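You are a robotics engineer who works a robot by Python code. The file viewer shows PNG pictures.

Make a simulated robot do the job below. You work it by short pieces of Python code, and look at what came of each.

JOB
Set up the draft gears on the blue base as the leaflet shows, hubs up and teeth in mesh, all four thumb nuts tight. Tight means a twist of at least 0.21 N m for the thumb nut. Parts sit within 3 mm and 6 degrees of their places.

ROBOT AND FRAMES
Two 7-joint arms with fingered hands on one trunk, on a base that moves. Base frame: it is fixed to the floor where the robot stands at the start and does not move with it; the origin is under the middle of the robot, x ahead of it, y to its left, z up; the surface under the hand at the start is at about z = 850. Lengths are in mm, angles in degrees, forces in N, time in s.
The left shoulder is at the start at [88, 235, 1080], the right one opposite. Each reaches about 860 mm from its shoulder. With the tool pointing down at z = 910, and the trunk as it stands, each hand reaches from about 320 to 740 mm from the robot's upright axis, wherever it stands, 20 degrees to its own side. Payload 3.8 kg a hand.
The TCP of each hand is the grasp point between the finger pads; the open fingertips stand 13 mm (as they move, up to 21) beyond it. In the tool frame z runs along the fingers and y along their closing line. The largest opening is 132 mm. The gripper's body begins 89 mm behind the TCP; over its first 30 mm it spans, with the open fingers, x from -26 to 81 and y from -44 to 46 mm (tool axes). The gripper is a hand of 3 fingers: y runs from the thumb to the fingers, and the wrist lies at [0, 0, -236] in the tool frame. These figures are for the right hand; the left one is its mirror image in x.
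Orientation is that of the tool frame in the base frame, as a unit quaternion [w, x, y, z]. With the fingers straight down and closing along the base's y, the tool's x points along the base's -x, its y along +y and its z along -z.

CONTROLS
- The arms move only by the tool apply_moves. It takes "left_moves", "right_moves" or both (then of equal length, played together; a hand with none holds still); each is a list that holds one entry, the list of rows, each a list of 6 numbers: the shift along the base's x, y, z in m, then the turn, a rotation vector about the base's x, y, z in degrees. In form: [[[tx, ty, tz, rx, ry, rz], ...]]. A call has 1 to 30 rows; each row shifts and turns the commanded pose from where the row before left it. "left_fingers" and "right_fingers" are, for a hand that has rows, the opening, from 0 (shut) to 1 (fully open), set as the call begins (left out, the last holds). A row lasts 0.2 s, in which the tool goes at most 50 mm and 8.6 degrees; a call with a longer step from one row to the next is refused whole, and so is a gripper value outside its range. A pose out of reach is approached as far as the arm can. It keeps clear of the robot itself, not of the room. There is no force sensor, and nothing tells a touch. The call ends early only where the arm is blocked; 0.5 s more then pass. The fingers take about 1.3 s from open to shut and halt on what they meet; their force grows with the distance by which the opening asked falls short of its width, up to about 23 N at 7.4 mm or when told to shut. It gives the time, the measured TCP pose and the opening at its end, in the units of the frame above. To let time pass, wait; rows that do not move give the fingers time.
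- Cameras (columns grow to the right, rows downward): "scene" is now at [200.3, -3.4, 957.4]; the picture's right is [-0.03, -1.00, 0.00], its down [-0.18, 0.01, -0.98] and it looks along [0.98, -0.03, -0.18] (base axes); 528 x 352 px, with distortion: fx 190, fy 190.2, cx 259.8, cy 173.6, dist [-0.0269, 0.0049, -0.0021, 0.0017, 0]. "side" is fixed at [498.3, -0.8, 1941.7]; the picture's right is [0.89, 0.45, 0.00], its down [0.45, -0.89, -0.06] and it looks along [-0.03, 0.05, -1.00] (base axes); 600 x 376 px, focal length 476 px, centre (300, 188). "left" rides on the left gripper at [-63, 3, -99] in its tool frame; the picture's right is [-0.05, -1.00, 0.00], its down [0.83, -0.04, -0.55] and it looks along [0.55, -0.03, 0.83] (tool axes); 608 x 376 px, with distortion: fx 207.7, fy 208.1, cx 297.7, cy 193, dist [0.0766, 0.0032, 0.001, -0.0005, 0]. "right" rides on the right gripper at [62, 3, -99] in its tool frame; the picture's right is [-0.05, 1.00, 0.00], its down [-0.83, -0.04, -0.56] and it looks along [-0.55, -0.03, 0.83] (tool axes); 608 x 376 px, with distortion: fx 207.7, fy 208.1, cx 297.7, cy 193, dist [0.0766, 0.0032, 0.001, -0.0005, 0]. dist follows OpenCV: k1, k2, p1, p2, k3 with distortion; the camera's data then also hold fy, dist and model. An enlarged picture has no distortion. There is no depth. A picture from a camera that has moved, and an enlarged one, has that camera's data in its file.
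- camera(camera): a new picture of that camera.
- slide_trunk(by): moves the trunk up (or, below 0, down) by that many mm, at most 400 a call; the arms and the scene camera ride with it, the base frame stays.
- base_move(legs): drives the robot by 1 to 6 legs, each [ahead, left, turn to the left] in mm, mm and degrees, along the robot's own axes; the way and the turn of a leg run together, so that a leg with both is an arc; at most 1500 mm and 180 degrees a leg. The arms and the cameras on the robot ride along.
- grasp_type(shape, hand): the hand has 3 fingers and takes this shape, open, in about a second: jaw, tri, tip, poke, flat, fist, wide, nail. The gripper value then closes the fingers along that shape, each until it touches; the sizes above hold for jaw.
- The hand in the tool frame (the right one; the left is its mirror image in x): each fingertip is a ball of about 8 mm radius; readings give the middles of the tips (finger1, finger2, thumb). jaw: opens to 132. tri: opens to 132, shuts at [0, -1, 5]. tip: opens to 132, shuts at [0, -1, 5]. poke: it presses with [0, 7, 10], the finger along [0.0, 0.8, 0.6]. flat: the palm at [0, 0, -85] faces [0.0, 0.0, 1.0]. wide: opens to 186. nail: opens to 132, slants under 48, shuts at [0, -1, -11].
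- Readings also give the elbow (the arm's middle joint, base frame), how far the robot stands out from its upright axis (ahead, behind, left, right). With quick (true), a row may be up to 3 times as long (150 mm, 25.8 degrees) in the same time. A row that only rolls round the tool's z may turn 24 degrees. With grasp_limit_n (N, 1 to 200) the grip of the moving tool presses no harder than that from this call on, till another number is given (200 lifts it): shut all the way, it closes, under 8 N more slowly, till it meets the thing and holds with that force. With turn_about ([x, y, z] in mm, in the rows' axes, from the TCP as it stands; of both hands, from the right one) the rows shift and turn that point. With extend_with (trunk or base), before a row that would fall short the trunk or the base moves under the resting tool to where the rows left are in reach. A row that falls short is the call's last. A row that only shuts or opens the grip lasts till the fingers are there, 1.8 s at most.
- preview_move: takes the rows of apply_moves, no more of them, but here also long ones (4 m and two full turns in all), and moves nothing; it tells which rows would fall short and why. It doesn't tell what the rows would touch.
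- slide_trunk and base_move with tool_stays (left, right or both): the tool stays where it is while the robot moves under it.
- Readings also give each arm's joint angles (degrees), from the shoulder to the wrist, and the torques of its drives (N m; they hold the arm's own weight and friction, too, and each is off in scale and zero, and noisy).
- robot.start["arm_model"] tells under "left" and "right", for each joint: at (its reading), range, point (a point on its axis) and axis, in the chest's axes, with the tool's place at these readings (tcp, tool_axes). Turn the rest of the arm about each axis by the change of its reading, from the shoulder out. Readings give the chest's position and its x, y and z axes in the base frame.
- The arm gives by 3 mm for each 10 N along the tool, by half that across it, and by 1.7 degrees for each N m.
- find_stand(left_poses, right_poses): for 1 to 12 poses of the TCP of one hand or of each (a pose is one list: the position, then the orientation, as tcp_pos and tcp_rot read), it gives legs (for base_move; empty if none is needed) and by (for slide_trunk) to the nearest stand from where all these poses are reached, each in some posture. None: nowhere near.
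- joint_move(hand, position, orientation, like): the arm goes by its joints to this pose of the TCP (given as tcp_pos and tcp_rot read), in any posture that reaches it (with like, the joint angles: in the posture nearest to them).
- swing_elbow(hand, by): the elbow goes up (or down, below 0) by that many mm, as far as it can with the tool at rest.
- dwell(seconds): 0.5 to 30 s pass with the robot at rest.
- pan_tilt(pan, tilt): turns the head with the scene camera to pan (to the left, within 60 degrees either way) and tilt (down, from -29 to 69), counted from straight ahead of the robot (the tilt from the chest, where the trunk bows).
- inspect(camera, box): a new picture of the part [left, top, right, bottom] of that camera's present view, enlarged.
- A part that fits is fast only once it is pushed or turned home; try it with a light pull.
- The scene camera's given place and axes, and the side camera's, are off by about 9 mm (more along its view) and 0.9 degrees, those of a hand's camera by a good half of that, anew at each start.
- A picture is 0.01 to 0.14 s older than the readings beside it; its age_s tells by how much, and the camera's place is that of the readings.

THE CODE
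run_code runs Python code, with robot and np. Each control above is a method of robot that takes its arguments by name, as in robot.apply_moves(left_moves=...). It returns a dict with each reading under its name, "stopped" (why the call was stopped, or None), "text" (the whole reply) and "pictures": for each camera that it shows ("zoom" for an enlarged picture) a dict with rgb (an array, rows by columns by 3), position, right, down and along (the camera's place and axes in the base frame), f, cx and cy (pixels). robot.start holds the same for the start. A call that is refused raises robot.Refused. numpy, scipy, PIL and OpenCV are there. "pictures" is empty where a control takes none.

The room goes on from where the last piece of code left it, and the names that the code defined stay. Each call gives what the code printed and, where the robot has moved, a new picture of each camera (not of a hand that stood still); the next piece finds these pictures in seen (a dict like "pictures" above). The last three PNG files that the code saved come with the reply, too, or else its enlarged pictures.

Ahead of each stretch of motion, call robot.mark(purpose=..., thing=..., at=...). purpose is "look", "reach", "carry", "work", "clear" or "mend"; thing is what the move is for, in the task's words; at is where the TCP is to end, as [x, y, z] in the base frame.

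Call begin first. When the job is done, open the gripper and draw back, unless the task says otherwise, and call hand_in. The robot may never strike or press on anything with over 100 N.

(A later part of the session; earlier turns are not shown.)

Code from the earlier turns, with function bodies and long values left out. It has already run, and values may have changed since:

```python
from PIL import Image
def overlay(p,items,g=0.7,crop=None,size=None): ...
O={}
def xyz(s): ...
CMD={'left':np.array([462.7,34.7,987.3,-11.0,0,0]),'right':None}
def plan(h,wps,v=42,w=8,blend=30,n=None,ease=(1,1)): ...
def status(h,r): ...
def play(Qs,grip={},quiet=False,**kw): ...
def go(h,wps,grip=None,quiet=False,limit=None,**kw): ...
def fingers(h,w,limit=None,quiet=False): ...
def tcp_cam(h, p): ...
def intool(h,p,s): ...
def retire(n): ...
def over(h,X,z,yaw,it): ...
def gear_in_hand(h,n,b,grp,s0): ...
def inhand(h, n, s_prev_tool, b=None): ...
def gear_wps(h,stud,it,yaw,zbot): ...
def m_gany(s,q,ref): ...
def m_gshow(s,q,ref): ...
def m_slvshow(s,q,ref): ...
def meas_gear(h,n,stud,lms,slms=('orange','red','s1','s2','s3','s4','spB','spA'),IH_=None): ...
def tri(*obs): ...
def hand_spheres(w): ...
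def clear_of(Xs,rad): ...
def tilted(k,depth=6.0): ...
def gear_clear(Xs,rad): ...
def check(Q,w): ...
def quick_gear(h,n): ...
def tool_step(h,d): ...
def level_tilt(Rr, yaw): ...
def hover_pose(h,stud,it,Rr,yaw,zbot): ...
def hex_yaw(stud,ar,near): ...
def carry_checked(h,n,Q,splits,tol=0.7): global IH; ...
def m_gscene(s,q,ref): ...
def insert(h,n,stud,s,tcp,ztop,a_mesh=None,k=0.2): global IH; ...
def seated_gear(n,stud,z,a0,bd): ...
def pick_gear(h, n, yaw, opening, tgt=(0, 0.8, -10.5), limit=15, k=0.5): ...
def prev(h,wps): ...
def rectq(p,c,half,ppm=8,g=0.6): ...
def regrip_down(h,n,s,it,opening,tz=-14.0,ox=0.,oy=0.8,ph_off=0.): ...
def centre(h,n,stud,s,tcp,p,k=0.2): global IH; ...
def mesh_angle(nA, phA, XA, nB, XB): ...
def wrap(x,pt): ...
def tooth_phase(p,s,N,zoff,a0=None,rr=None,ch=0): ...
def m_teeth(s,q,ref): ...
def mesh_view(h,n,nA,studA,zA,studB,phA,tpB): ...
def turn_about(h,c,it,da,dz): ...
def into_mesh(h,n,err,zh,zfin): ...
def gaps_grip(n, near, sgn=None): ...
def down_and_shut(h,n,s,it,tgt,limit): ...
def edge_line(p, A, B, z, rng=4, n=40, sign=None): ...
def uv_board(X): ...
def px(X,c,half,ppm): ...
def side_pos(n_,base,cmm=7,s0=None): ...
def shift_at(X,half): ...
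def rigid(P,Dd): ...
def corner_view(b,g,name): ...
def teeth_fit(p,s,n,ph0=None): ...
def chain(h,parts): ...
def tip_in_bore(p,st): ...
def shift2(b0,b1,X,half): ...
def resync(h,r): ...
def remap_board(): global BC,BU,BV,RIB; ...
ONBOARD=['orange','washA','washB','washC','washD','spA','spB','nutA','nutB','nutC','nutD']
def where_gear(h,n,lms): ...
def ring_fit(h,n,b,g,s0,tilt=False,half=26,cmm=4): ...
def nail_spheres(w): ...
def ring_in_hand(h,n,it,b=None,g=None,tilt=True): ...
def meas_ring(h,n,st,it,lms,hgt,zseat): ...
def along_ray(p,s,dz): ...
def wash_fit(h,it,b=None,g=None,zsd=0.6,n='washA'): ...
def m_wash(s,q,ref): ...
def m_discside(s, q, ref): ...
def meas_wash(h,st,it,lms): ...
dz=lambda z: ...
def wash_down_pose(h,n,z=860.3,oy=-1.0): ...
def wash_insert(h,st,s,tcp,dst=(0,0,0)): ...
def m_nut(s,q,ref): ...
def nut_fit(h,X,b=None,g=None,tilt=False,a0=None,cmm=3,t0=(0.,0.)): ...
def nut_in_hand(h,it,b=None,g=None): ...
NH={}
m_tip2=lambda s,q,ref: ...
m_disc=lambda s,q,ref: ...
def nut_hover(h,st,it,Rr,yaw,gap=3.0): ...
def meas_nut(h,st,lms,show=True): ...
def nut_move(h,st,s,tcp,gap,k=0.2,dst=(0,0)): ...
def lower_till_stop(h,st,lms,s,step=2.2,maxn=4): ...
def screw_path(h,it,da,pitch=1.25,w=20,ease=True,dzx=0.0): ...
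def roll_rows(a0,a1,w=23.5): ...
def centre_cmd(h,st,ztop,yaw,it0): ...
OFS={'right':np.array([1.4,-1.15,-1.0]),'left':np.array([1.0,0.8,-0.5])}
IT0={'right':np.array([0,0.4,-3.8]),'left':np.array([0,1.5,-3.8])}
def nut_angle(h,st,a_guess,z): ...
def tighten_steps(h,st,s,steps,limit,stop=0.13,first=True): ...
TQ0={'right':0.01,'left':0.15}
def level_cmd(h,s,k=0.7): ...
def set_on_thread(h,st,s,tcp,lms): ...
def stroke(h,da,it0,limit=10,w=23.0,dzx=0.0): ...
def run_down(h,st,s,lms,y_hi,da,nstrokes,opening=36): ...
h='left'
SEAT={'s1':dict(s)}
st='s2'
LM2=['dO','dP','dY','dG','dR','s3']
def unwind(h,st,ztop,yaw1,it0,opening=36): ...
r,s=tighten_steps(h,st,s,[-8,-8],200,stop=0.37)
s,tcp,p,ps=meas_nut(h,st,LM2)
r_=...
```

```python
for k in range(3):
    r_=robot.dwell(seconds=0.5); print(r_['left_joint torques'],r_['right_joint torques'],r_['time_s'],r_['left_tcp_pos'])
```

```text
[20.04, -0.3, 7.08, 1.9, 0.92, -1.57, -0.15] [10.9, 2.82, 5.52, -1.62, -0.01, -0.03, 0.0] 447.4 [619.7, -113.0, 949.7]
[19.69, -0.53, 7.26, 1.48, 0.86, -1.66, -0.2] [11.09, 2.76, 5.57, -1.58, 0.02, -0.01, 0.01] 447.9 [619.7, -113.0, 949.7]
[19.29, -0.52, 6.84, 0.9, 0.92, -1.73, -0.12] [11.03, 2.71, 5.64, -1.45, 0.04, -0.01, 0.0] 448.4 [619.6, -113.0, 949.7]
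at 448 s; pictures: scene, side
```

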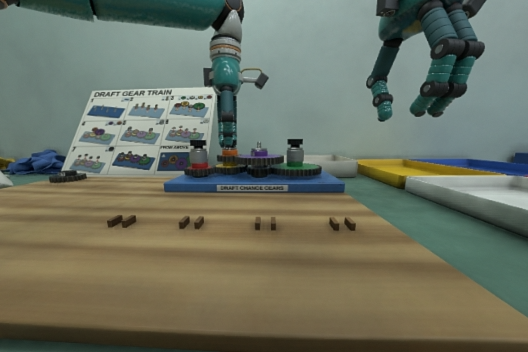

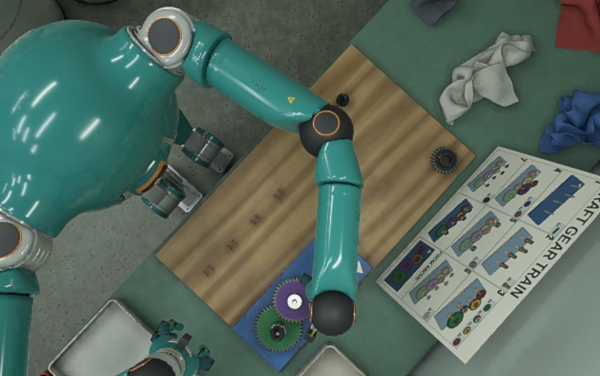

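```python
TQ0['left']=0.105
def nip(h,da,shift=(0,0)):
    Q=screw_path(h,NH[h][0],da,w=20); Q[:,:2]+=np.linspace(0,1,len(Q))[:,None]*np.array(shift)
    r=play({h:Q},{h:0},quiet=True,grasp_limit_n=200); print(status(h,r)); return r
r=nip(h,-10,(0.3,1.2))
s,tcp,p,ps=meas_nut(h,st,LM2)
```

```text
left t=449.0 cmd=[620.2, -113.8, 954.0, -104.0, 0.0, -0.0] err=[-0.1, 1.1, -4.1] rot=[0.13, -0.91, 0.93] w=20.6 tips=[[-12.2, 19.2, 5.1], [12.5, 15.3, 5.4], [0.0, -18.4, 3.5]] q=[120.7, 37.0, -68.8, 66.4, -86.7, 99.9, -125.7] tq=[19.51, 0.74, 7.22, 1.18, 0.78, -1.29, -0.17] stop=None
L144 [-0.22  0.14 -0.39 -0.08  0.02  0.04] {'dO': 0.05, 'dP': 0.15, 'dY': 0.04, 's3': 0.15}
nut [ 622.8  -114.98  953.58] tilt 0.26 -0.03 a 12.9 79 | bottom-tip [  0.26   0.14 -12.45] in tool [-3.22  2.22 -3.99] tcp-cmd [ 1.25  2.47 -4.46]
at 449 s; pictures: scene, left, side, a.png, b.png
```

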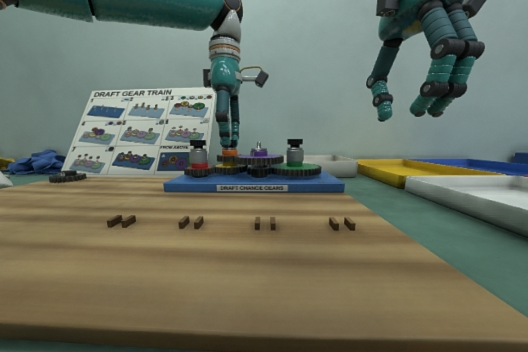

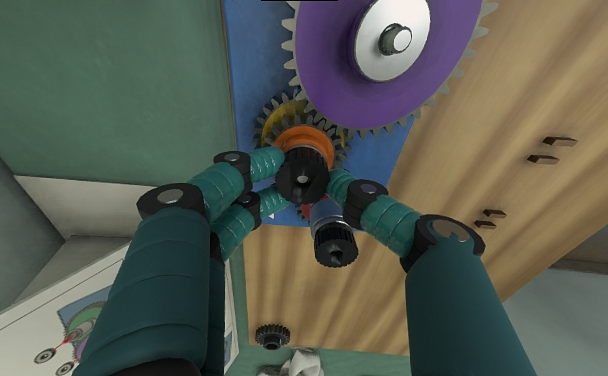

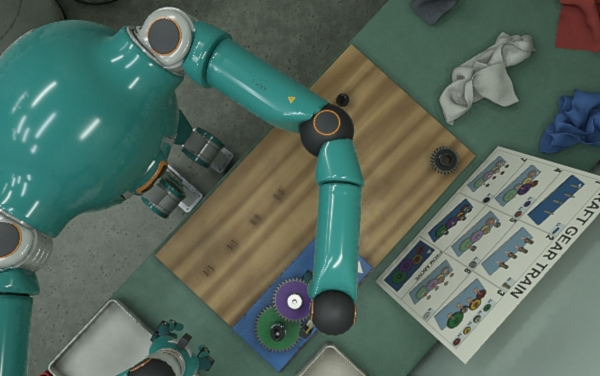

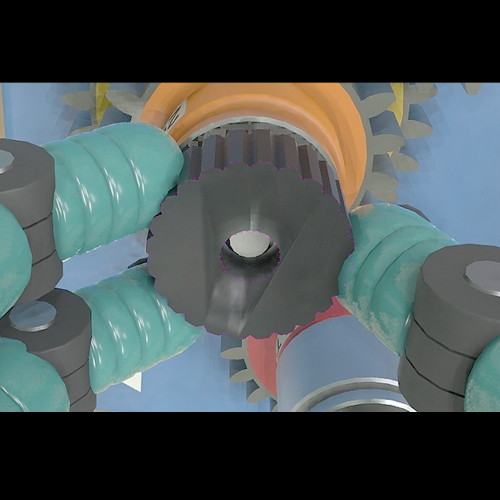

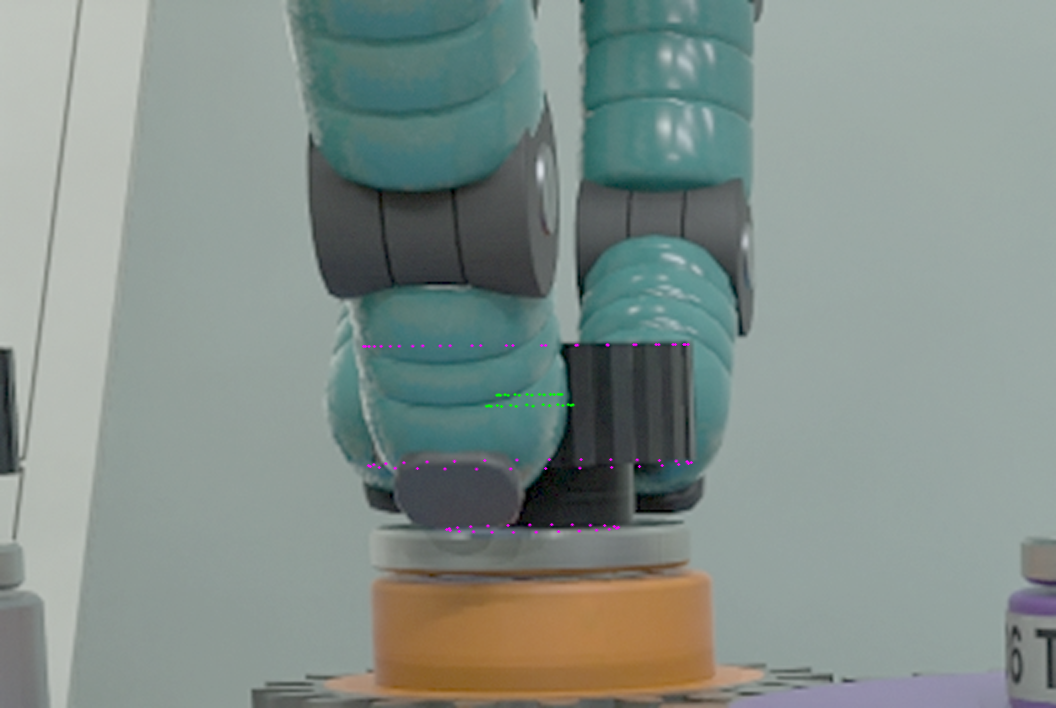

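```python
SEAT['s2']=dict(s)
n='nutA'; X=xyz(O[n]); c=CMD[h].copy()
tgt=over(h,X,905,15,np.array([0,2.0,0]))
wps=[[c[0],c[1],992,c[3]+4],[c[0]-40,c[1]+110,992,c[3]+35],[tgt[0]+6,tgt[1]-14,950,8],[tgt[0],tgt[1],925,15],tgt]
print(prev(h,wps))
Q=plan(h,wps,blend=[16,40,25,10]); print(len(Q)); print(Q.round(1)[:,:4].tolist())
robot.mark(purpose='reach',thing='thumb nut for the third stud',at=[float(tgt[0]),float(tgt[1]),878.])
Q=np.vstack([Q[:1],Q]); r=play({h:Q},{h:42})
p,sn=nut_fit(h,xyz(O[n])); it,Rr=intool(h,p,sn); t,Rt=tcp_cam(h,p)
print(xyz(sn).round(2),sn['inl'],sn['rms'],'in tool',it.round(2),'tcp-cmd',(t-CMD[h][:3]).round(2))
Image.fromarray(overlay(p,[(m_nut,sn)],g=0.5,crop=2.4,size=500)).save('a.png')
```

```text
every row is in reach
19
[[620.2, -113.8, 954.0, -104.0], [620.2, -113.8, 966.6, -102.7], [615.9, -101.9, 991.8, -96.7], [606.0, -74.9, 992.0, -89.0], [596.2, -47.8, 992.0, -81.4], [586.3, -20.8, 991.6, -73.8], [576.4, 5.8, 989.6, -66.1], [566.4, 32.0, 986.3, -58.5], [556.3, 58.0, 982.1, -50.9], [546.3, 84.0, 977.9, -43.2], [536.3, 110.0, 973.8, -35.6], [526.3, 136.0, 969.6, -27.9], [516.2, 162.0, 965.4, -20.3], [506.2, 188.0, 961.3, -12.7], [496.2, 214.0, 957.1, -5.0], [486.2, 239.9, 952.8, 2.6], [477.2, 262.6, 941.4, 10.2], [473.1, 272.3, 915.9, 15.0], [473.1, 272.4, 905.3, 15.0]]
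left t=454.0 cmd=[473.1, 272.4, 905.3, 15.0, 0.0, 0.0] err=[-2.9, -1.7, -4.1] rot=[0.72, 0.67, 0.17] w=42.5 tips=[[-11.4, 29.2, 6.1], [12.5, 29.2, 5.0], [-0.2, -29.2, 4.4]] q=[97.2, 112.6, -69.0, 126.4, -74.9, 82.4, -25.8] tq=[5.42, 3.07, 4.58, -1.27, 0.04, -0.06, 0.15] stop=None
[472.42 274.9  880.38] 117 0.0258435627455882 in tool [-0.87  3.19 19.74] tcp-cmd [-0.48 -1.03 -5.23]
at 454 s; pictures: scene, left, side, a.png
```

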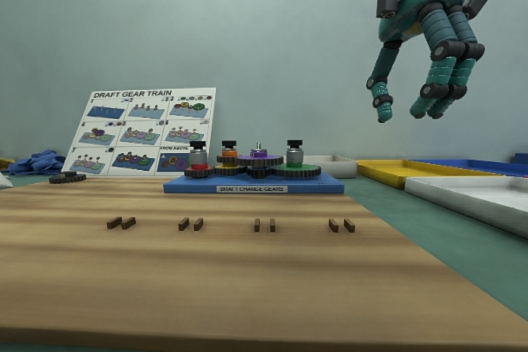

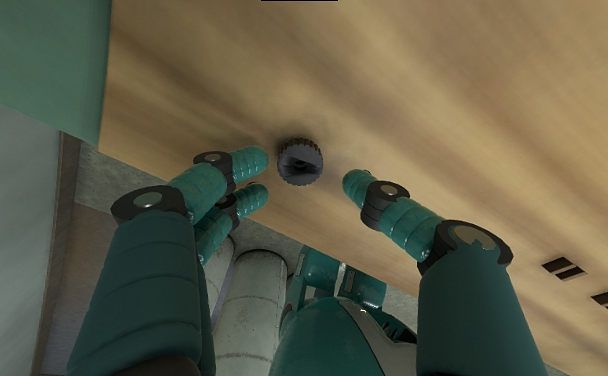

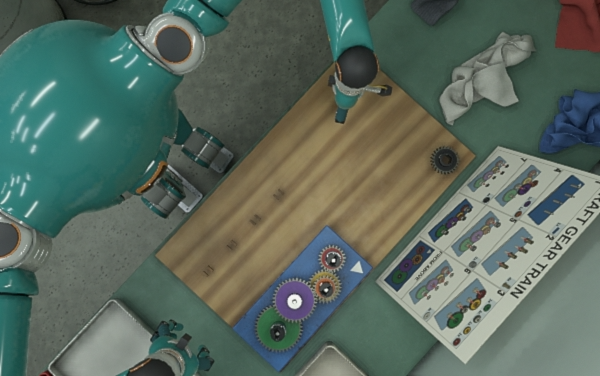

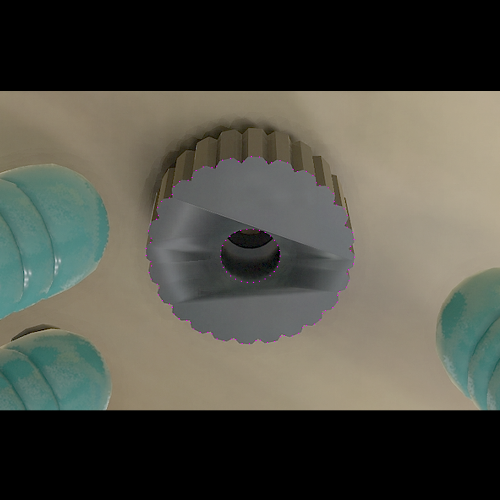

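```python
g_=tool_step(h,it-np.array([0,2.0,-3.6]))
r=go(h,[g_],quiet=True,v=20)
r=fingers(h,0,limit=12)
retire(n); ONBOARD.remove(n)
robot.mark(purpose='carry',thing='thumb nut to the third stud',at=[576.,-167.,965.])
c=CMD[h].copy(); r=go(h,[c+dz(22)],v=20)
p,s,it,Rr=nut_in_hand(h,np.array([0,2.0,-3.7])); NH[h]=(it,Rr); print(it.round(2),s['tx'],s['ty'],s['inl'],s['rms'])
Image.fromarray(overlay(p,[(m_nut,s)],g=0.5,crop=2.4,size=500)).save('a.png')
```

```text
left t=456.7 cmd=[473.6, 273.7, 882.0, 15.0, 0.0, 0.0] err=[-0.3, -1.8, -3.1] rot=[0.64, 0.43, 0.06] w=23.7 tips=[[-12.2, 18.4, 5.2], [12.1, 19.9, 5.3], [0.2, -19.7, 4.1]] q=[94.5, 112.0, -70.7, 126.7, -77.6, 78.7, -25.7] tq=[5.66, 3.3, 4.51, -0.88, 0.1, -0.02, 0.12] stop=None
left t=457.7 cmd=[473.6, 273.7, 904.0, 15.0, 0.0, 0.0] err=[-1.0, -0.2, -3.1] rot=[0.64, 0.43, 0.06] w=22.8 tips=[[-12.2, 18.4, 5.2], [11.8, 18.4, 5.1], [-0.6, -19.6, 2.9]] q=[96.1, 112.8, -68.3, 126.0, -75.0, 82.1, -26.4] tq=[5.68, 3.94, 5.12, -1.56, 0.16, -0.02, 0.11] stop=None
[ 1.32  2.02 -3.42] -0.6810728785410539 -0.7604987823122505 92 0.02494056809880381
at 458 s; pictures: scene, left, side, a.png
```

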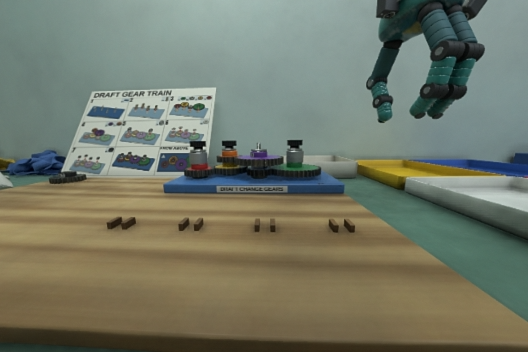

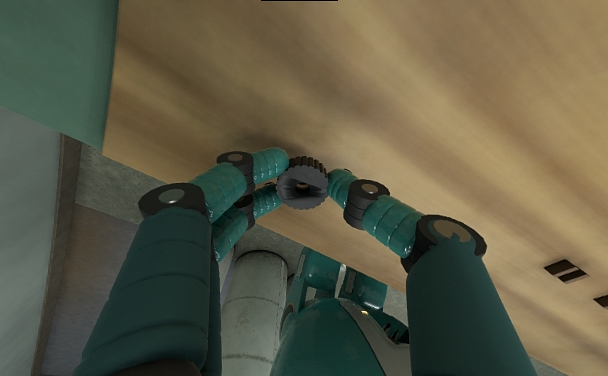

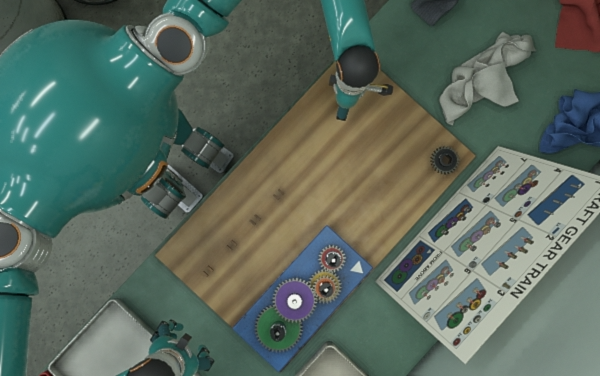

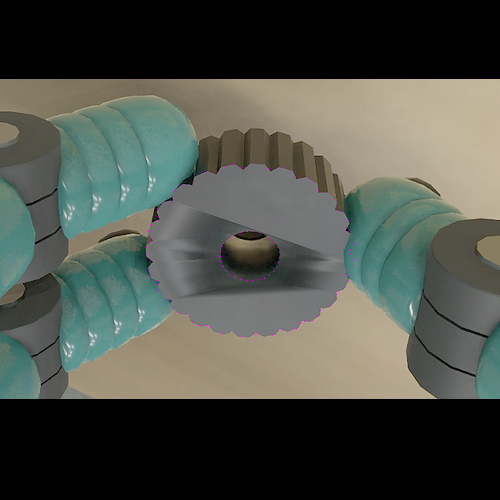

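```python
st='s3'; LM3=['dP','dO','dG','dY','dR']
hv=nut_hover(h,st,it,Rr,140,gap=8.0); hv[0]-=0.6; print(np.round(hv,1))
c=CMD[h].copy()
wps=[[c[0]+22,c[1]-95,975,c[3]+27],[hv[0]-18,hv[1]+80,990,116,hv[4],hv[5]],[hv[0]-1,hv[1]+3,990,137,hv[4],hv[5]],hv]
print(prev(h,wps))
Q=plan(h,wps,blend=[55,30,12]); print(Q.round(1)[:,:4].tolist())
r=play({h:Q})
s,tcp,p,ps=meas_nut(h,st,LM3)
```

```text
[ 5.755e+02 -1.654e+02  9.708e+02  1.400e+02 -1.900e+00  5.000e-01]
every row is in reach
[[473.6, 273.7, 904.0, 15.0], [475.6, 265.3, 910.3, 17.4], [481.4, 239.9, 929.2, 24.6], [487.7, 212.9, 949.0, 32.3], [494.0, 185.7, 963.8, 40.0], [500.4, 158.4, 973.0, 47.7], [506.8, 131.0, 977.6, 55.4], [513.2, 103.6, 979.3, 63.0], [519.6, 76.2, 980.8, 70.7], [526.1, 48.7, 982.4, 78.4], [532.5, 21.3, 983.9, 86.1], [538.9, -6.1, 985.5, 93.8], [545.4, -33.6, 987.1, 101.5], [551.8, -61.0, 988.6, 109.2], [558.2, -88.7, 989.7, 116.9], [564.4, -116.7, 990.0, 124.5], [570.7, -144.9, 990.0, 132.2], [574.9, -163.5, 981.3, 138.3], [575.5, -165.4, 970.8, 140.0]]
left t=462.0 cmd=[575.5, -165.4, 970.8, 140.0, -1.9, 0.5] err=[0.8, -0.3, -4.1] rot=[-0.5, 0.37, 0.23] w=22.7 tips=[[-12.0, 17.0, 5.1], [11.8, 18.4, 5.1], [0.3, -19.2, 3.8]] q=[130.3, 34.2, -80.0, 67.4, -73.4, 92.5, 123.3] tq=[16.55, 2.68, 5.09, -1.51, 0.21, -0.04, 0.06] stop=None
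L145 [ 0.57 -0.91 -0.59 -0.08 -0.03 -0.04] {'dP': 0.08, 'dO': 0.05, 'dY': 0.15, 'dR': 0.03}
nut [ 577.45 -167.85  970.98] tilt -0.77 0.31 a 4.7 82 | bottom-tip [ 1.39 -0.77  4.96] in tool [ 1.42  2.04 -3.31] tcp-cmd [ 2.09 -0.11 -3.27]
at 462 s; pictures: scene, left, side, a.png, b.png
```

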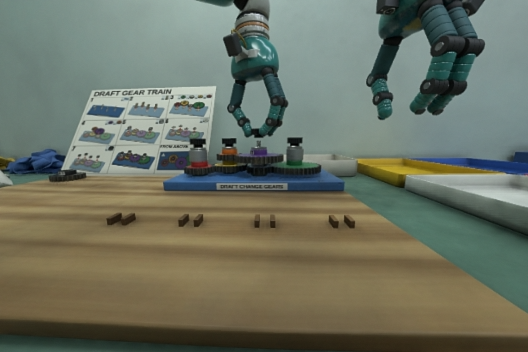

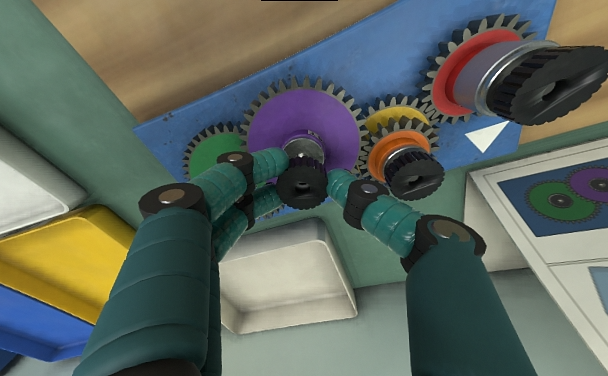

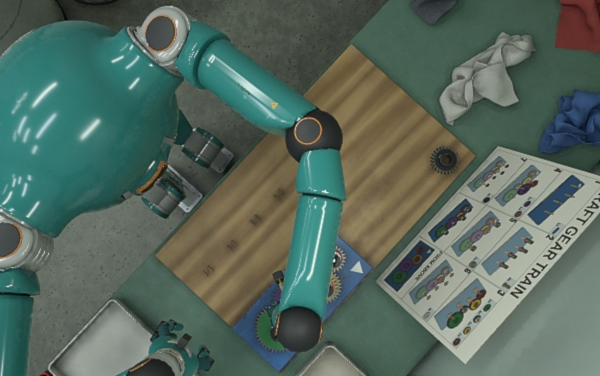

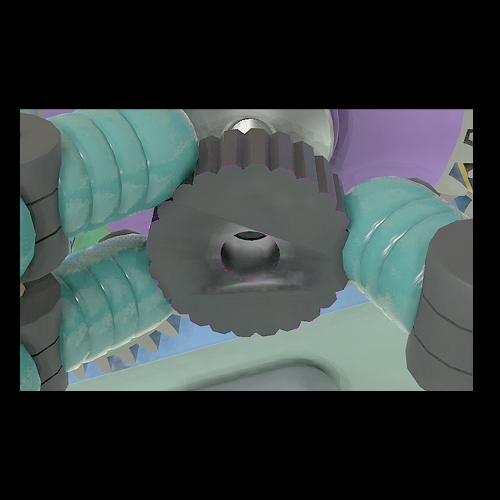

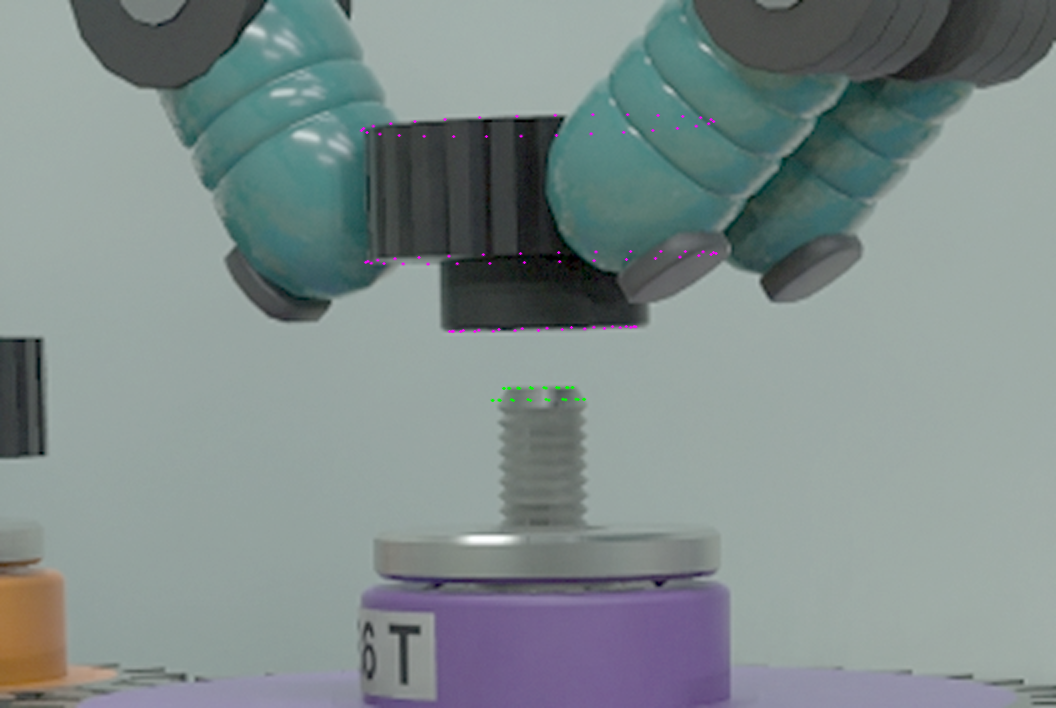

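```python
s,tcp,p,ps=set_on_thread(h,st,s,tcp,LM3)
```

```text
L146 [ 1.1  -0.22  0.5   0.03 -0.1  -0.08] {'dP': 0.02, 'dO': 0.05, 'dG': 0.03, 'dY': 0.06, 'dR': 0.02}
nut [ 575.77 -167.53  965.93] tilt -0.47 -0.08 a 4.8 86 | bottom-tip [-0.18 -0.37 -0.09] in tool [ 1.41  1.93 -3.28] tcp-cmd [ 1.4  -0.39 -4.13]
left t=463.5 cmd=[574.7, -164.5, 958.5, 140.0, -1.3, 0.3] err=[1.3, -1.2, -3.3] rot=[-0.75, 0.36, 0.23] w=23.0 tips=[[-12.0, 17.0, 5.1], [11.8, 18.4, 5.1], [0.6, -19.1, 3.3]] q=[129.3, 34.3, -80.5, 68.8, -74.1, 91.5, 124.0] tq=[15.22, 2.86, 3.43, -1.36, -0.1, 0.32, 0.15] stop=None
L147 [ 0.92  0.55 -0.27  0.05 -0.06 -0.06] {'dP': 0.01, 'dO': 0.06, 'dG': 0.03, 'dY': 0.08, 'dR': 0.01}
nut [ 576.06 -167.59  958.48] tilt -0.13 -0.24 a 4.7 87 | bottom-tip [ 0.17 -0.32 -7.54] in tool [ 1.59  2.15 -3.53] tcp-cmd [ 1.53 -0.53 -3.63]
at 464 s; pictures: scene, left, side, a.png, b.png
```

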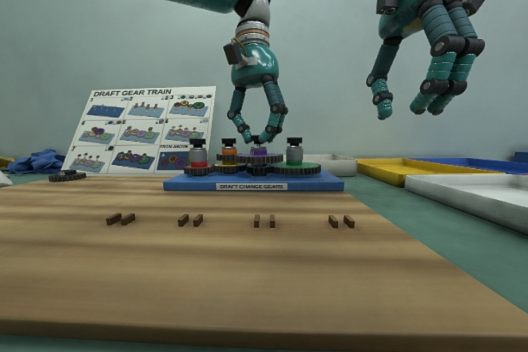

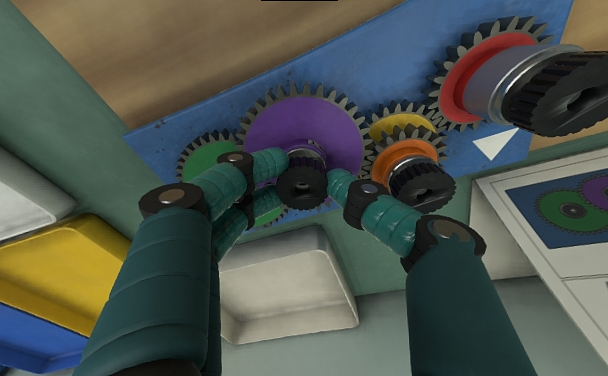

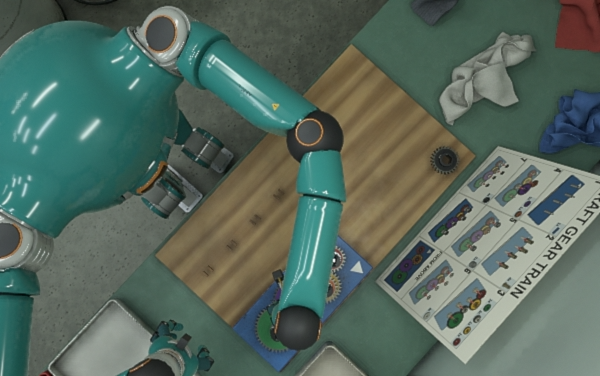

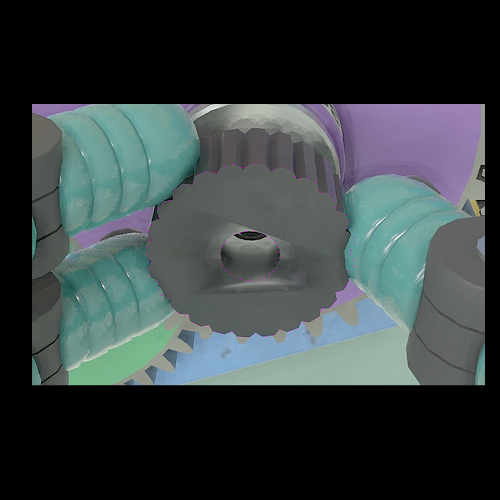

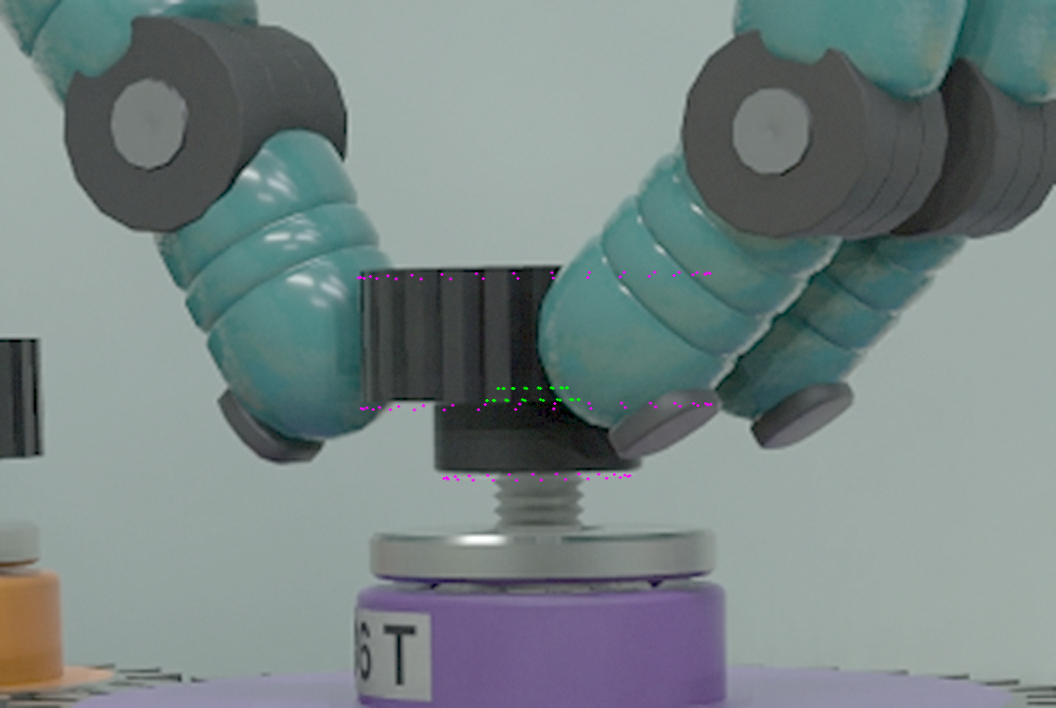

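```python
robot.mark(purpose='work',thing='screw the thumb nut down the third stud',at=[576.,-167.,955.])
it=NH[h][0]; z0=s['z']
r=play({h:screw_path(h,it,-290,w=22,dzx=0.2)})
s,tcp,p,ps=meas_nut(h,st,LM3); print('advance',z0-s['z'])
```

```text
left t=467.0 cmd=[572.1, -166.1, 957.7, -150.0, -0.7, -1.2] err=[-0.0, -1.2, -3.2] rot=[-0.8, -0.68, -0.1] w=23.5 tips=[[-12.3, 18.1, 4.8], [11.7, 19.6, 5.1], [0.6, -19.1, 3.3]] q=[122.6, 32.4, -67.9, 71.3, -86.2, 98.7, -162.6] tq=[14.89, 2.11, 4.22, 1.08, 0.7, 0.34, 0.14] stop=None
L148 [ 0.2   1.    0.56  0.02 -0.01 -0.05] {'dP': 0.07, 'dO': 0.15, 'dG': 0.03, 'dY': 0.18}
nut [ 575.99 -167.31  957.34] tilt -0.02 -0.31 a 0.2 85 | bottom-tip [ 0.11 -0.01 -8.68] in tool [ 1.63  2.54 -3.98] tcp-cmd [ 1.31  0.02 -4.44]
advance 1.1377020325786589
at 467 s; pictures: scene, left, side, a.png, b.png
```

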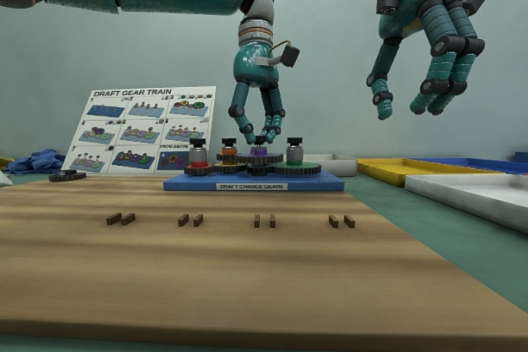

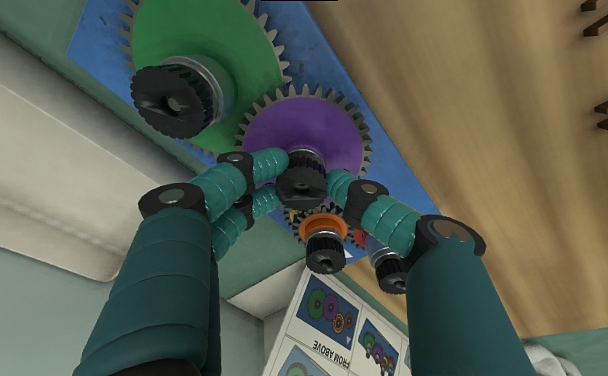

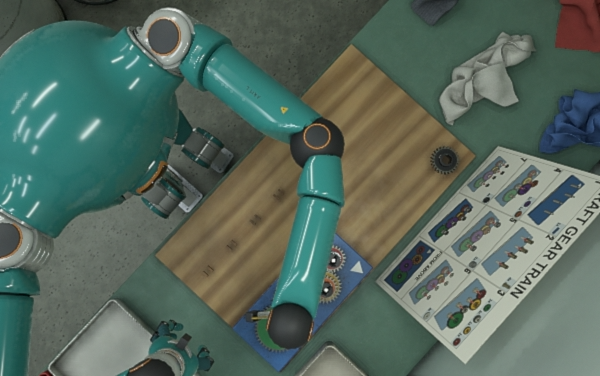

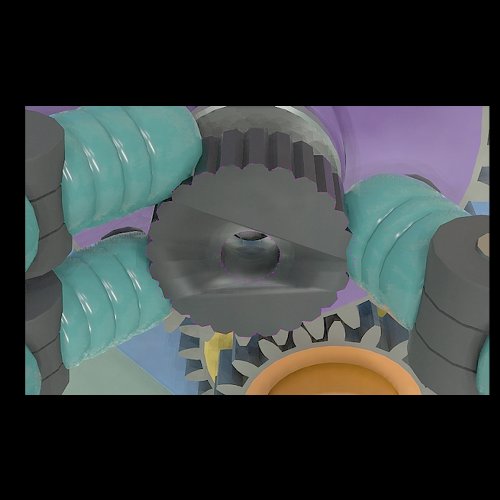

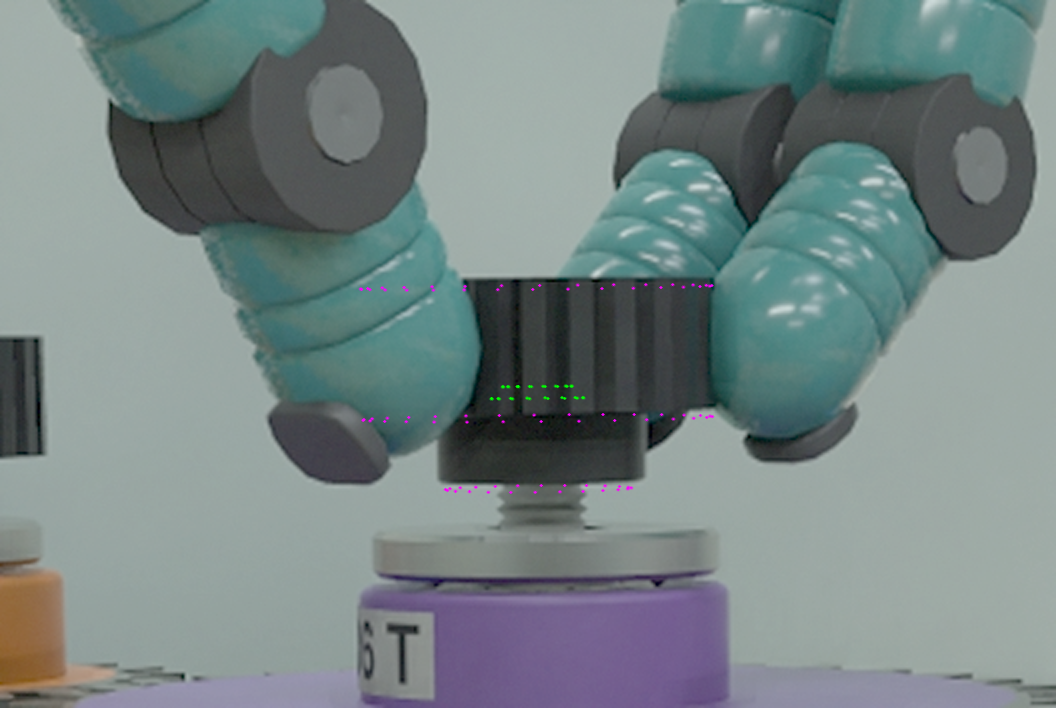

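```python
OFS['left']=np.array([1.35,0.0,-4.6]); IT0['left']=np.array([0,2.4,-3.6])
s=run_down(h,st,s,LM3,180,-332,3,opening=35)
```

```text
left t=471.6 cmd=[574.6, -164.9, 958.3, 180.0, 0.0, 0.0] err=[-0.5, 0.9, -4.7] rot=[-0.46, -0.34, 0.46] w=35.5 tips=[[-11.8, 25.1, 5.8], [12.1, 24.8, 5.3], [-0.4, -26.1, 3.8]] q=[131.0, 33.6, -83.3, 68.6, -73.3, 91.1, 164.6] tq=[16.56, 2.95, 4.77, -1.34, 0.18, -0.11, 0.2] stop=None
L149 [ 0.83  0.31 -0.25  0.1  -0.04 -0.06] {'dP': 0.02, 'dO': 0.08, 'dG': 0.04, 'dY': 0.24, 'dR': 0.11}
nut [ 576.02 -167.44  957.62] tilt 0.0 -0.13 a 15.2 117 | bottom-tip [ 0.09 -0.14 -8.41] in tool [ 0.03  3.13 -4.69] tcp-cmd [ 1.38  0.54 -5.44]
L150 [ 1.5   0.47 -0.34  0.07 -0.02 -0.09] {'dP': 0.03, 'dO': 0.09, 'dG': 0.07, 'dY': 0.08}
nut [ 576.   -167.39  956.43] tilt 0.03 -0.18 a 13.2 90 | bottom-tip [ 0.08 -0.07 -9.59] in tool [-0.13  2.37 -4.75] tcp-cmd [ 1.53 -0.14 -5.55]
>> advance 1.19 tq [0.24, 0.32, 0.04] q7 -165.7
left t=480.6 cmd=[574.6, -164.9, 957.4, 180.0, 0.0, 0.0] err=[0.3, 0.4, -6.1] rot=[-0.46, -0.11, 0.23] w=35.1 tips=[[-11.8, 26.3, 5.8], [12.4, 25.8, 6.1], [0.5, -27.9, 4.6]] q=[130.3, 33.4, -82.4, 68.4, -74.0, 91.5, 164.6] tq=[17.42, 2.73, 4.66, -1.29, 0.11, -0.04, 0.1] stop=None
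L151 [ 0.51 -0.05  0.59  0.09 -0.05 -0.07] {'dP': 0.03, 'dO': 0.04, 'dG': 0.02, 'dY': 0.21, 'dR': 0.08}
nut [ 576.05 -167.48  956.39] tilt 0.01 -0.09 a 13.2 116 | bottom-tip [ 0.11 -0.18 -9.63] in tool [ 0.05  2.97 -5.07] tcp-cmd [ 1.37  0.35 -6.13]
L152 [-0.01  0.09 -0.04  0.01 -0.   -0.06] {'dP': 0.02, 'dO': 0.18, 'dG': 0.03, 'dY': 0.13}
nut [ 576.09 -167.34  955.12] tilt 0.04 -0.12 a 11.4 86 | bottom-tip [  0.15  -0.03 -10.91] in tool [ 0.04  2.32 -5.25] tcp-cmd [ 1.5  -0.22 -6.45]
>> advance 1.27 tq [0.08, 0.42, 0.15] q7 -165.9
left t=489.8 cmd=[574.6, -164.9, 956.1, 180.0, 0.0, 0.0] err=[1.0, 0.0, -5.8] rot=[-0.34, -0.11, 0.23] w=35.7 tips=[[-11.0, 26.9, 5.0], [12.3, 26.4, 5.4], [0.5, -27.0, 3.4]] q=[130.1, 33.4, -82.2, 68.5, -74.3, 91.5, 164.5] tq=[16.82, 3.1, 4.69, -1.39, 0.17, -0.1, 0.1] stop=None
L153 [ 0.84 -0.13 -0.02  0.05 -0.12 -0.11] {'dP': 0.08, 'dO': 0.35, 'dG': 0.04, 'dY': 0.11, 'dR': 0.06}
nut [ 575.9  -167.3   955.37] tilt -0.08 -0.24 a -3.6 116 | bottom-tip [ -0.    -0.03 -10.65] in tool [-0.17  2.7  -5.  ] tcp-cmd [ 1.46  0.24 -5.78]
L154 [-0.05  0.14  0.03 -0.04  0.02  0.01] {'dP': 0.01, 'dO': 0.23, 'dG': 0.01, 'dY': 0.54}
nut [ 576.11 -167.34  953.87] tilt 0.03 -0.16 a 10.1 93 | bottom-tip [  0.19  -0.03 -12.16] in tool [-0.4   3.07 -5.  ] tcp-cmd [ 1.58  0.68 -6.14]
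>> advance 1.51 tq [0.18, 0.52, 0.07] q7 -165.5
at 494 s; pictures: scene, left, side, a.png, b.png
```

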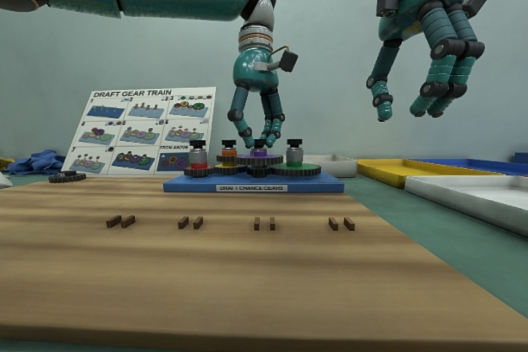

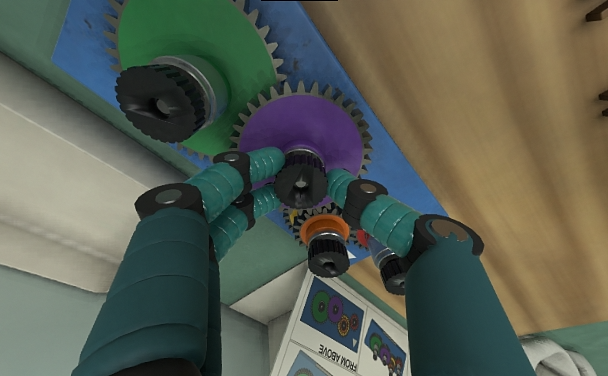

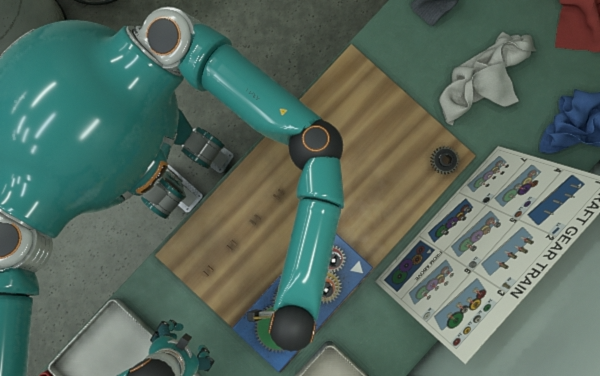

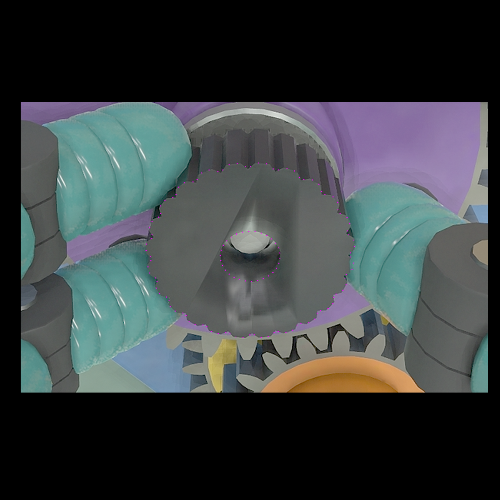

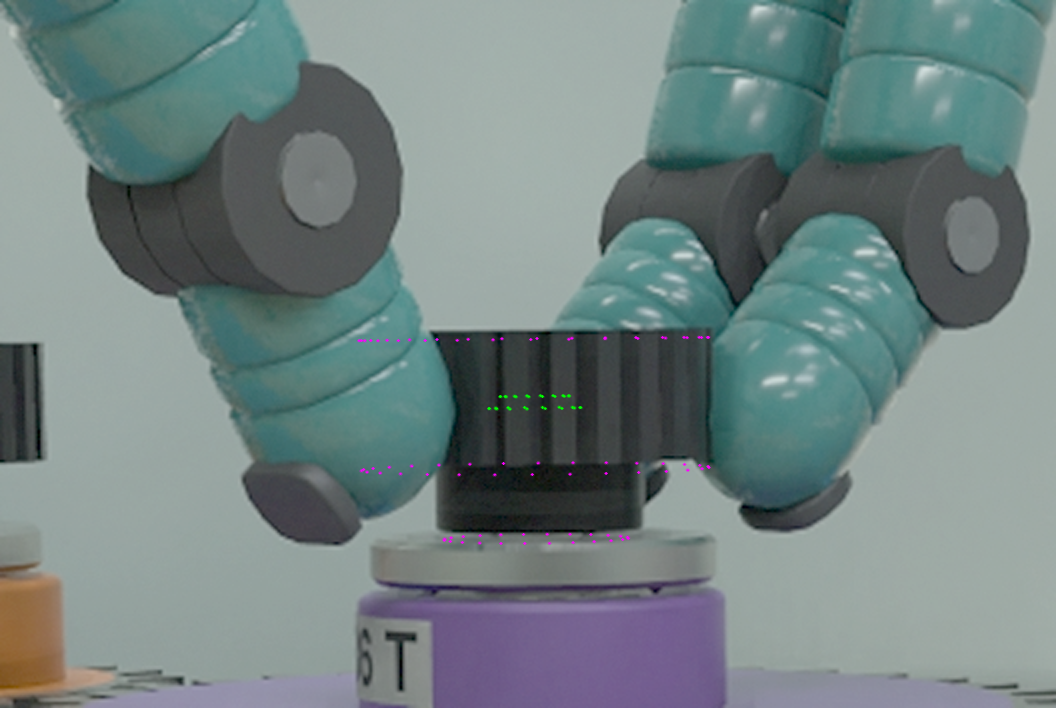

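```python
OFS['left']=np.array([1.5,0.1,-5.8])
robot.mark(purpose='work',thing='tighten the thumb nut on the third stud',at=[576.,-167.,955.])
r=unwind(h,st,954.2,135,IT0[h],35)
NH[h]=(IT0[h],None); s,tcp,p,ps=meas_nut(h,st,LM3)
```

```text
left t=499.0 cmd=[576.2, -165.7, 956.4, 135.0, 0.0, 0.0] err=[0.8, -0.3, -5.4] rot=[-0.49, 0.33, 0.08] w=34.8 tips=[[-12.0, 24.5, 6.4], [12.4, 26.5, 5.2], [-0.1, -26.1, 4.2]] q=[127.9, 32.6, -78.4, 67.3, -76.9, 94.0, 119.1] tq=[16.63, 2.69, 5.11, -0.8, 0.02, -0.13, 0.2] stop=None
L155 [ 0.7   0.09  0.74  0.01 -0.07 -0.04] {'dP': 0.04, 'dO': 0.03, 'dG': 0.01, 'dY': 0.07, 'dR': 0.07}
nut [ 576.01 -167.47  954.17] tilt -0.04 -0.08 a 9.8 118 | bottom-tip [  0.07  -0.19 -11.86] in tool [ 0.43  2.67 -3.83] tcp-cmd [ 1.4   0.4  -6.09]
at 499 s; pictures: scene, left, side, a.png, b.png
```

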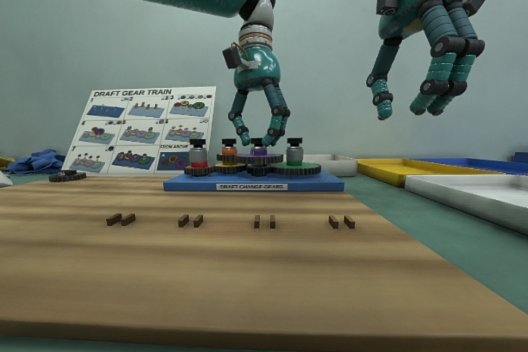

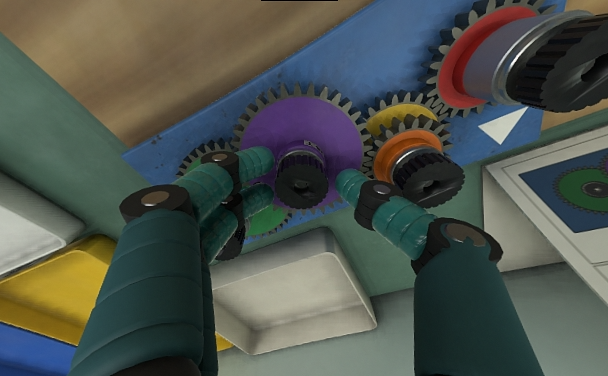

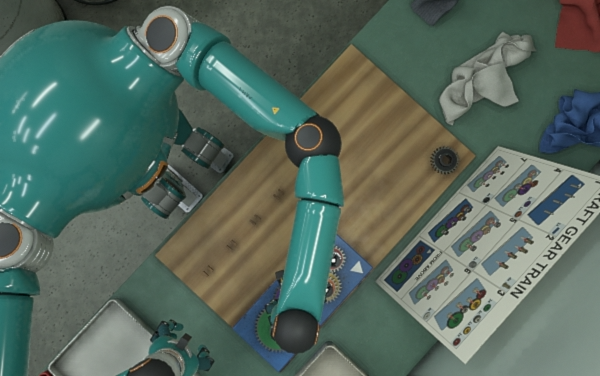

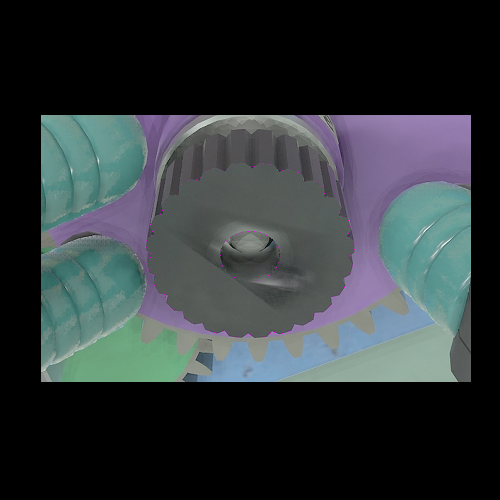

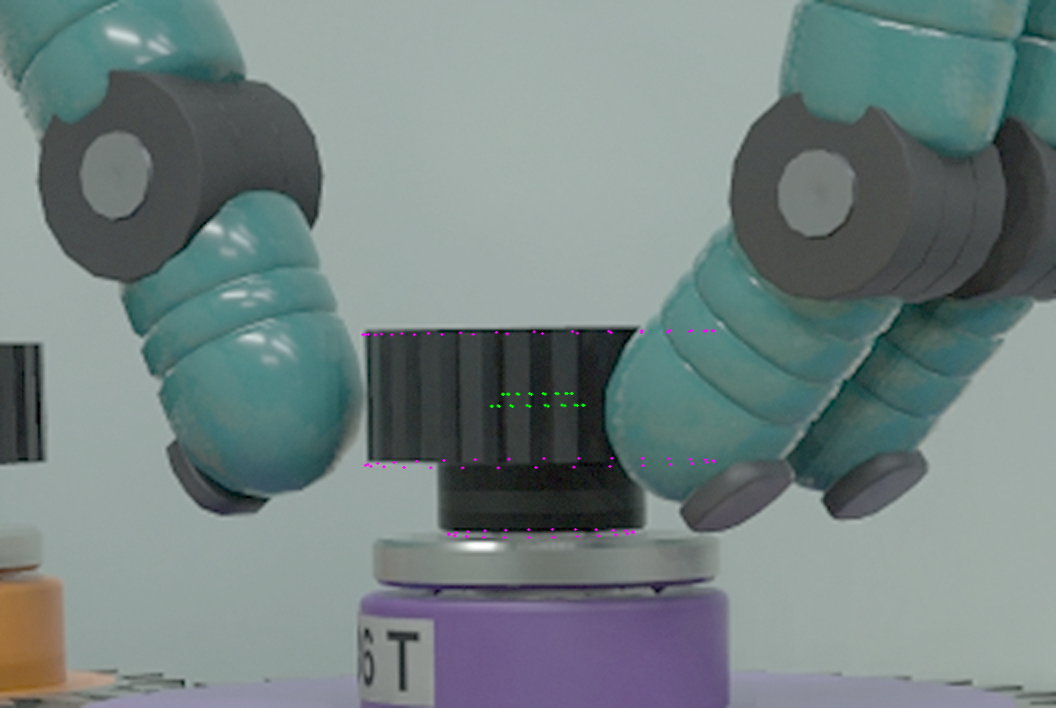

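```python
r,s=tighten_steps(h,st,s,[-135,-30,-20,-15,-15,-12,-12],200,stop=0.17)
```

```text
yaw 0 tq7 0.01 lag 4.3 nut a -0.9 w 21.5 roterr [ 0.92 -0.11 -0.11] [[-11.8, 17.8, 4.6], [12.8, 19.5, 5.4], [0.3, -18.8, 2.9]]
yaw -30 tq7 -0.0 lag 0.8 nut a -0.1 w 21.6 roterr [ 0.63 -0.29 -0.27] [[-11.8, 17.8, 4.6], [12.8, 19.5, 5.4], [0.3, -18.8, 2.9]]
yaw -50 tq7 -0.04 lag 1.9 nut a -3.2 w 21.6 roterr [ 0.64 -0.8   0.46] [[-11.8, 17.8, 4.6], [12.8, 19.5, 5.4], [-0.4, -18.0, 3.3]]
yaw -65 tq7 -0.14 lag 3.7 nut a 0.5 w 22.0 roterr [ 0.3  -0.6   0.32] [[-11.8, 17.8, 4.6], [11.7, 18.1, 5.8], [-0.4, -18.0, 3.3]]
yaw -80 tq7 -0.24 lag 4.8 nut a 5.3 w 22.3 roterr [ 0.26 -1.12  0.55] [[-12.2, 18.9, 4.9], [11.7, 18.1, 5.8], [-0.4, -18.0, 3.3]]
at 505 s; pictures: scene, left, side, 2320_zoom.png, 2323_zoom.png, 2326_zoom.png
```

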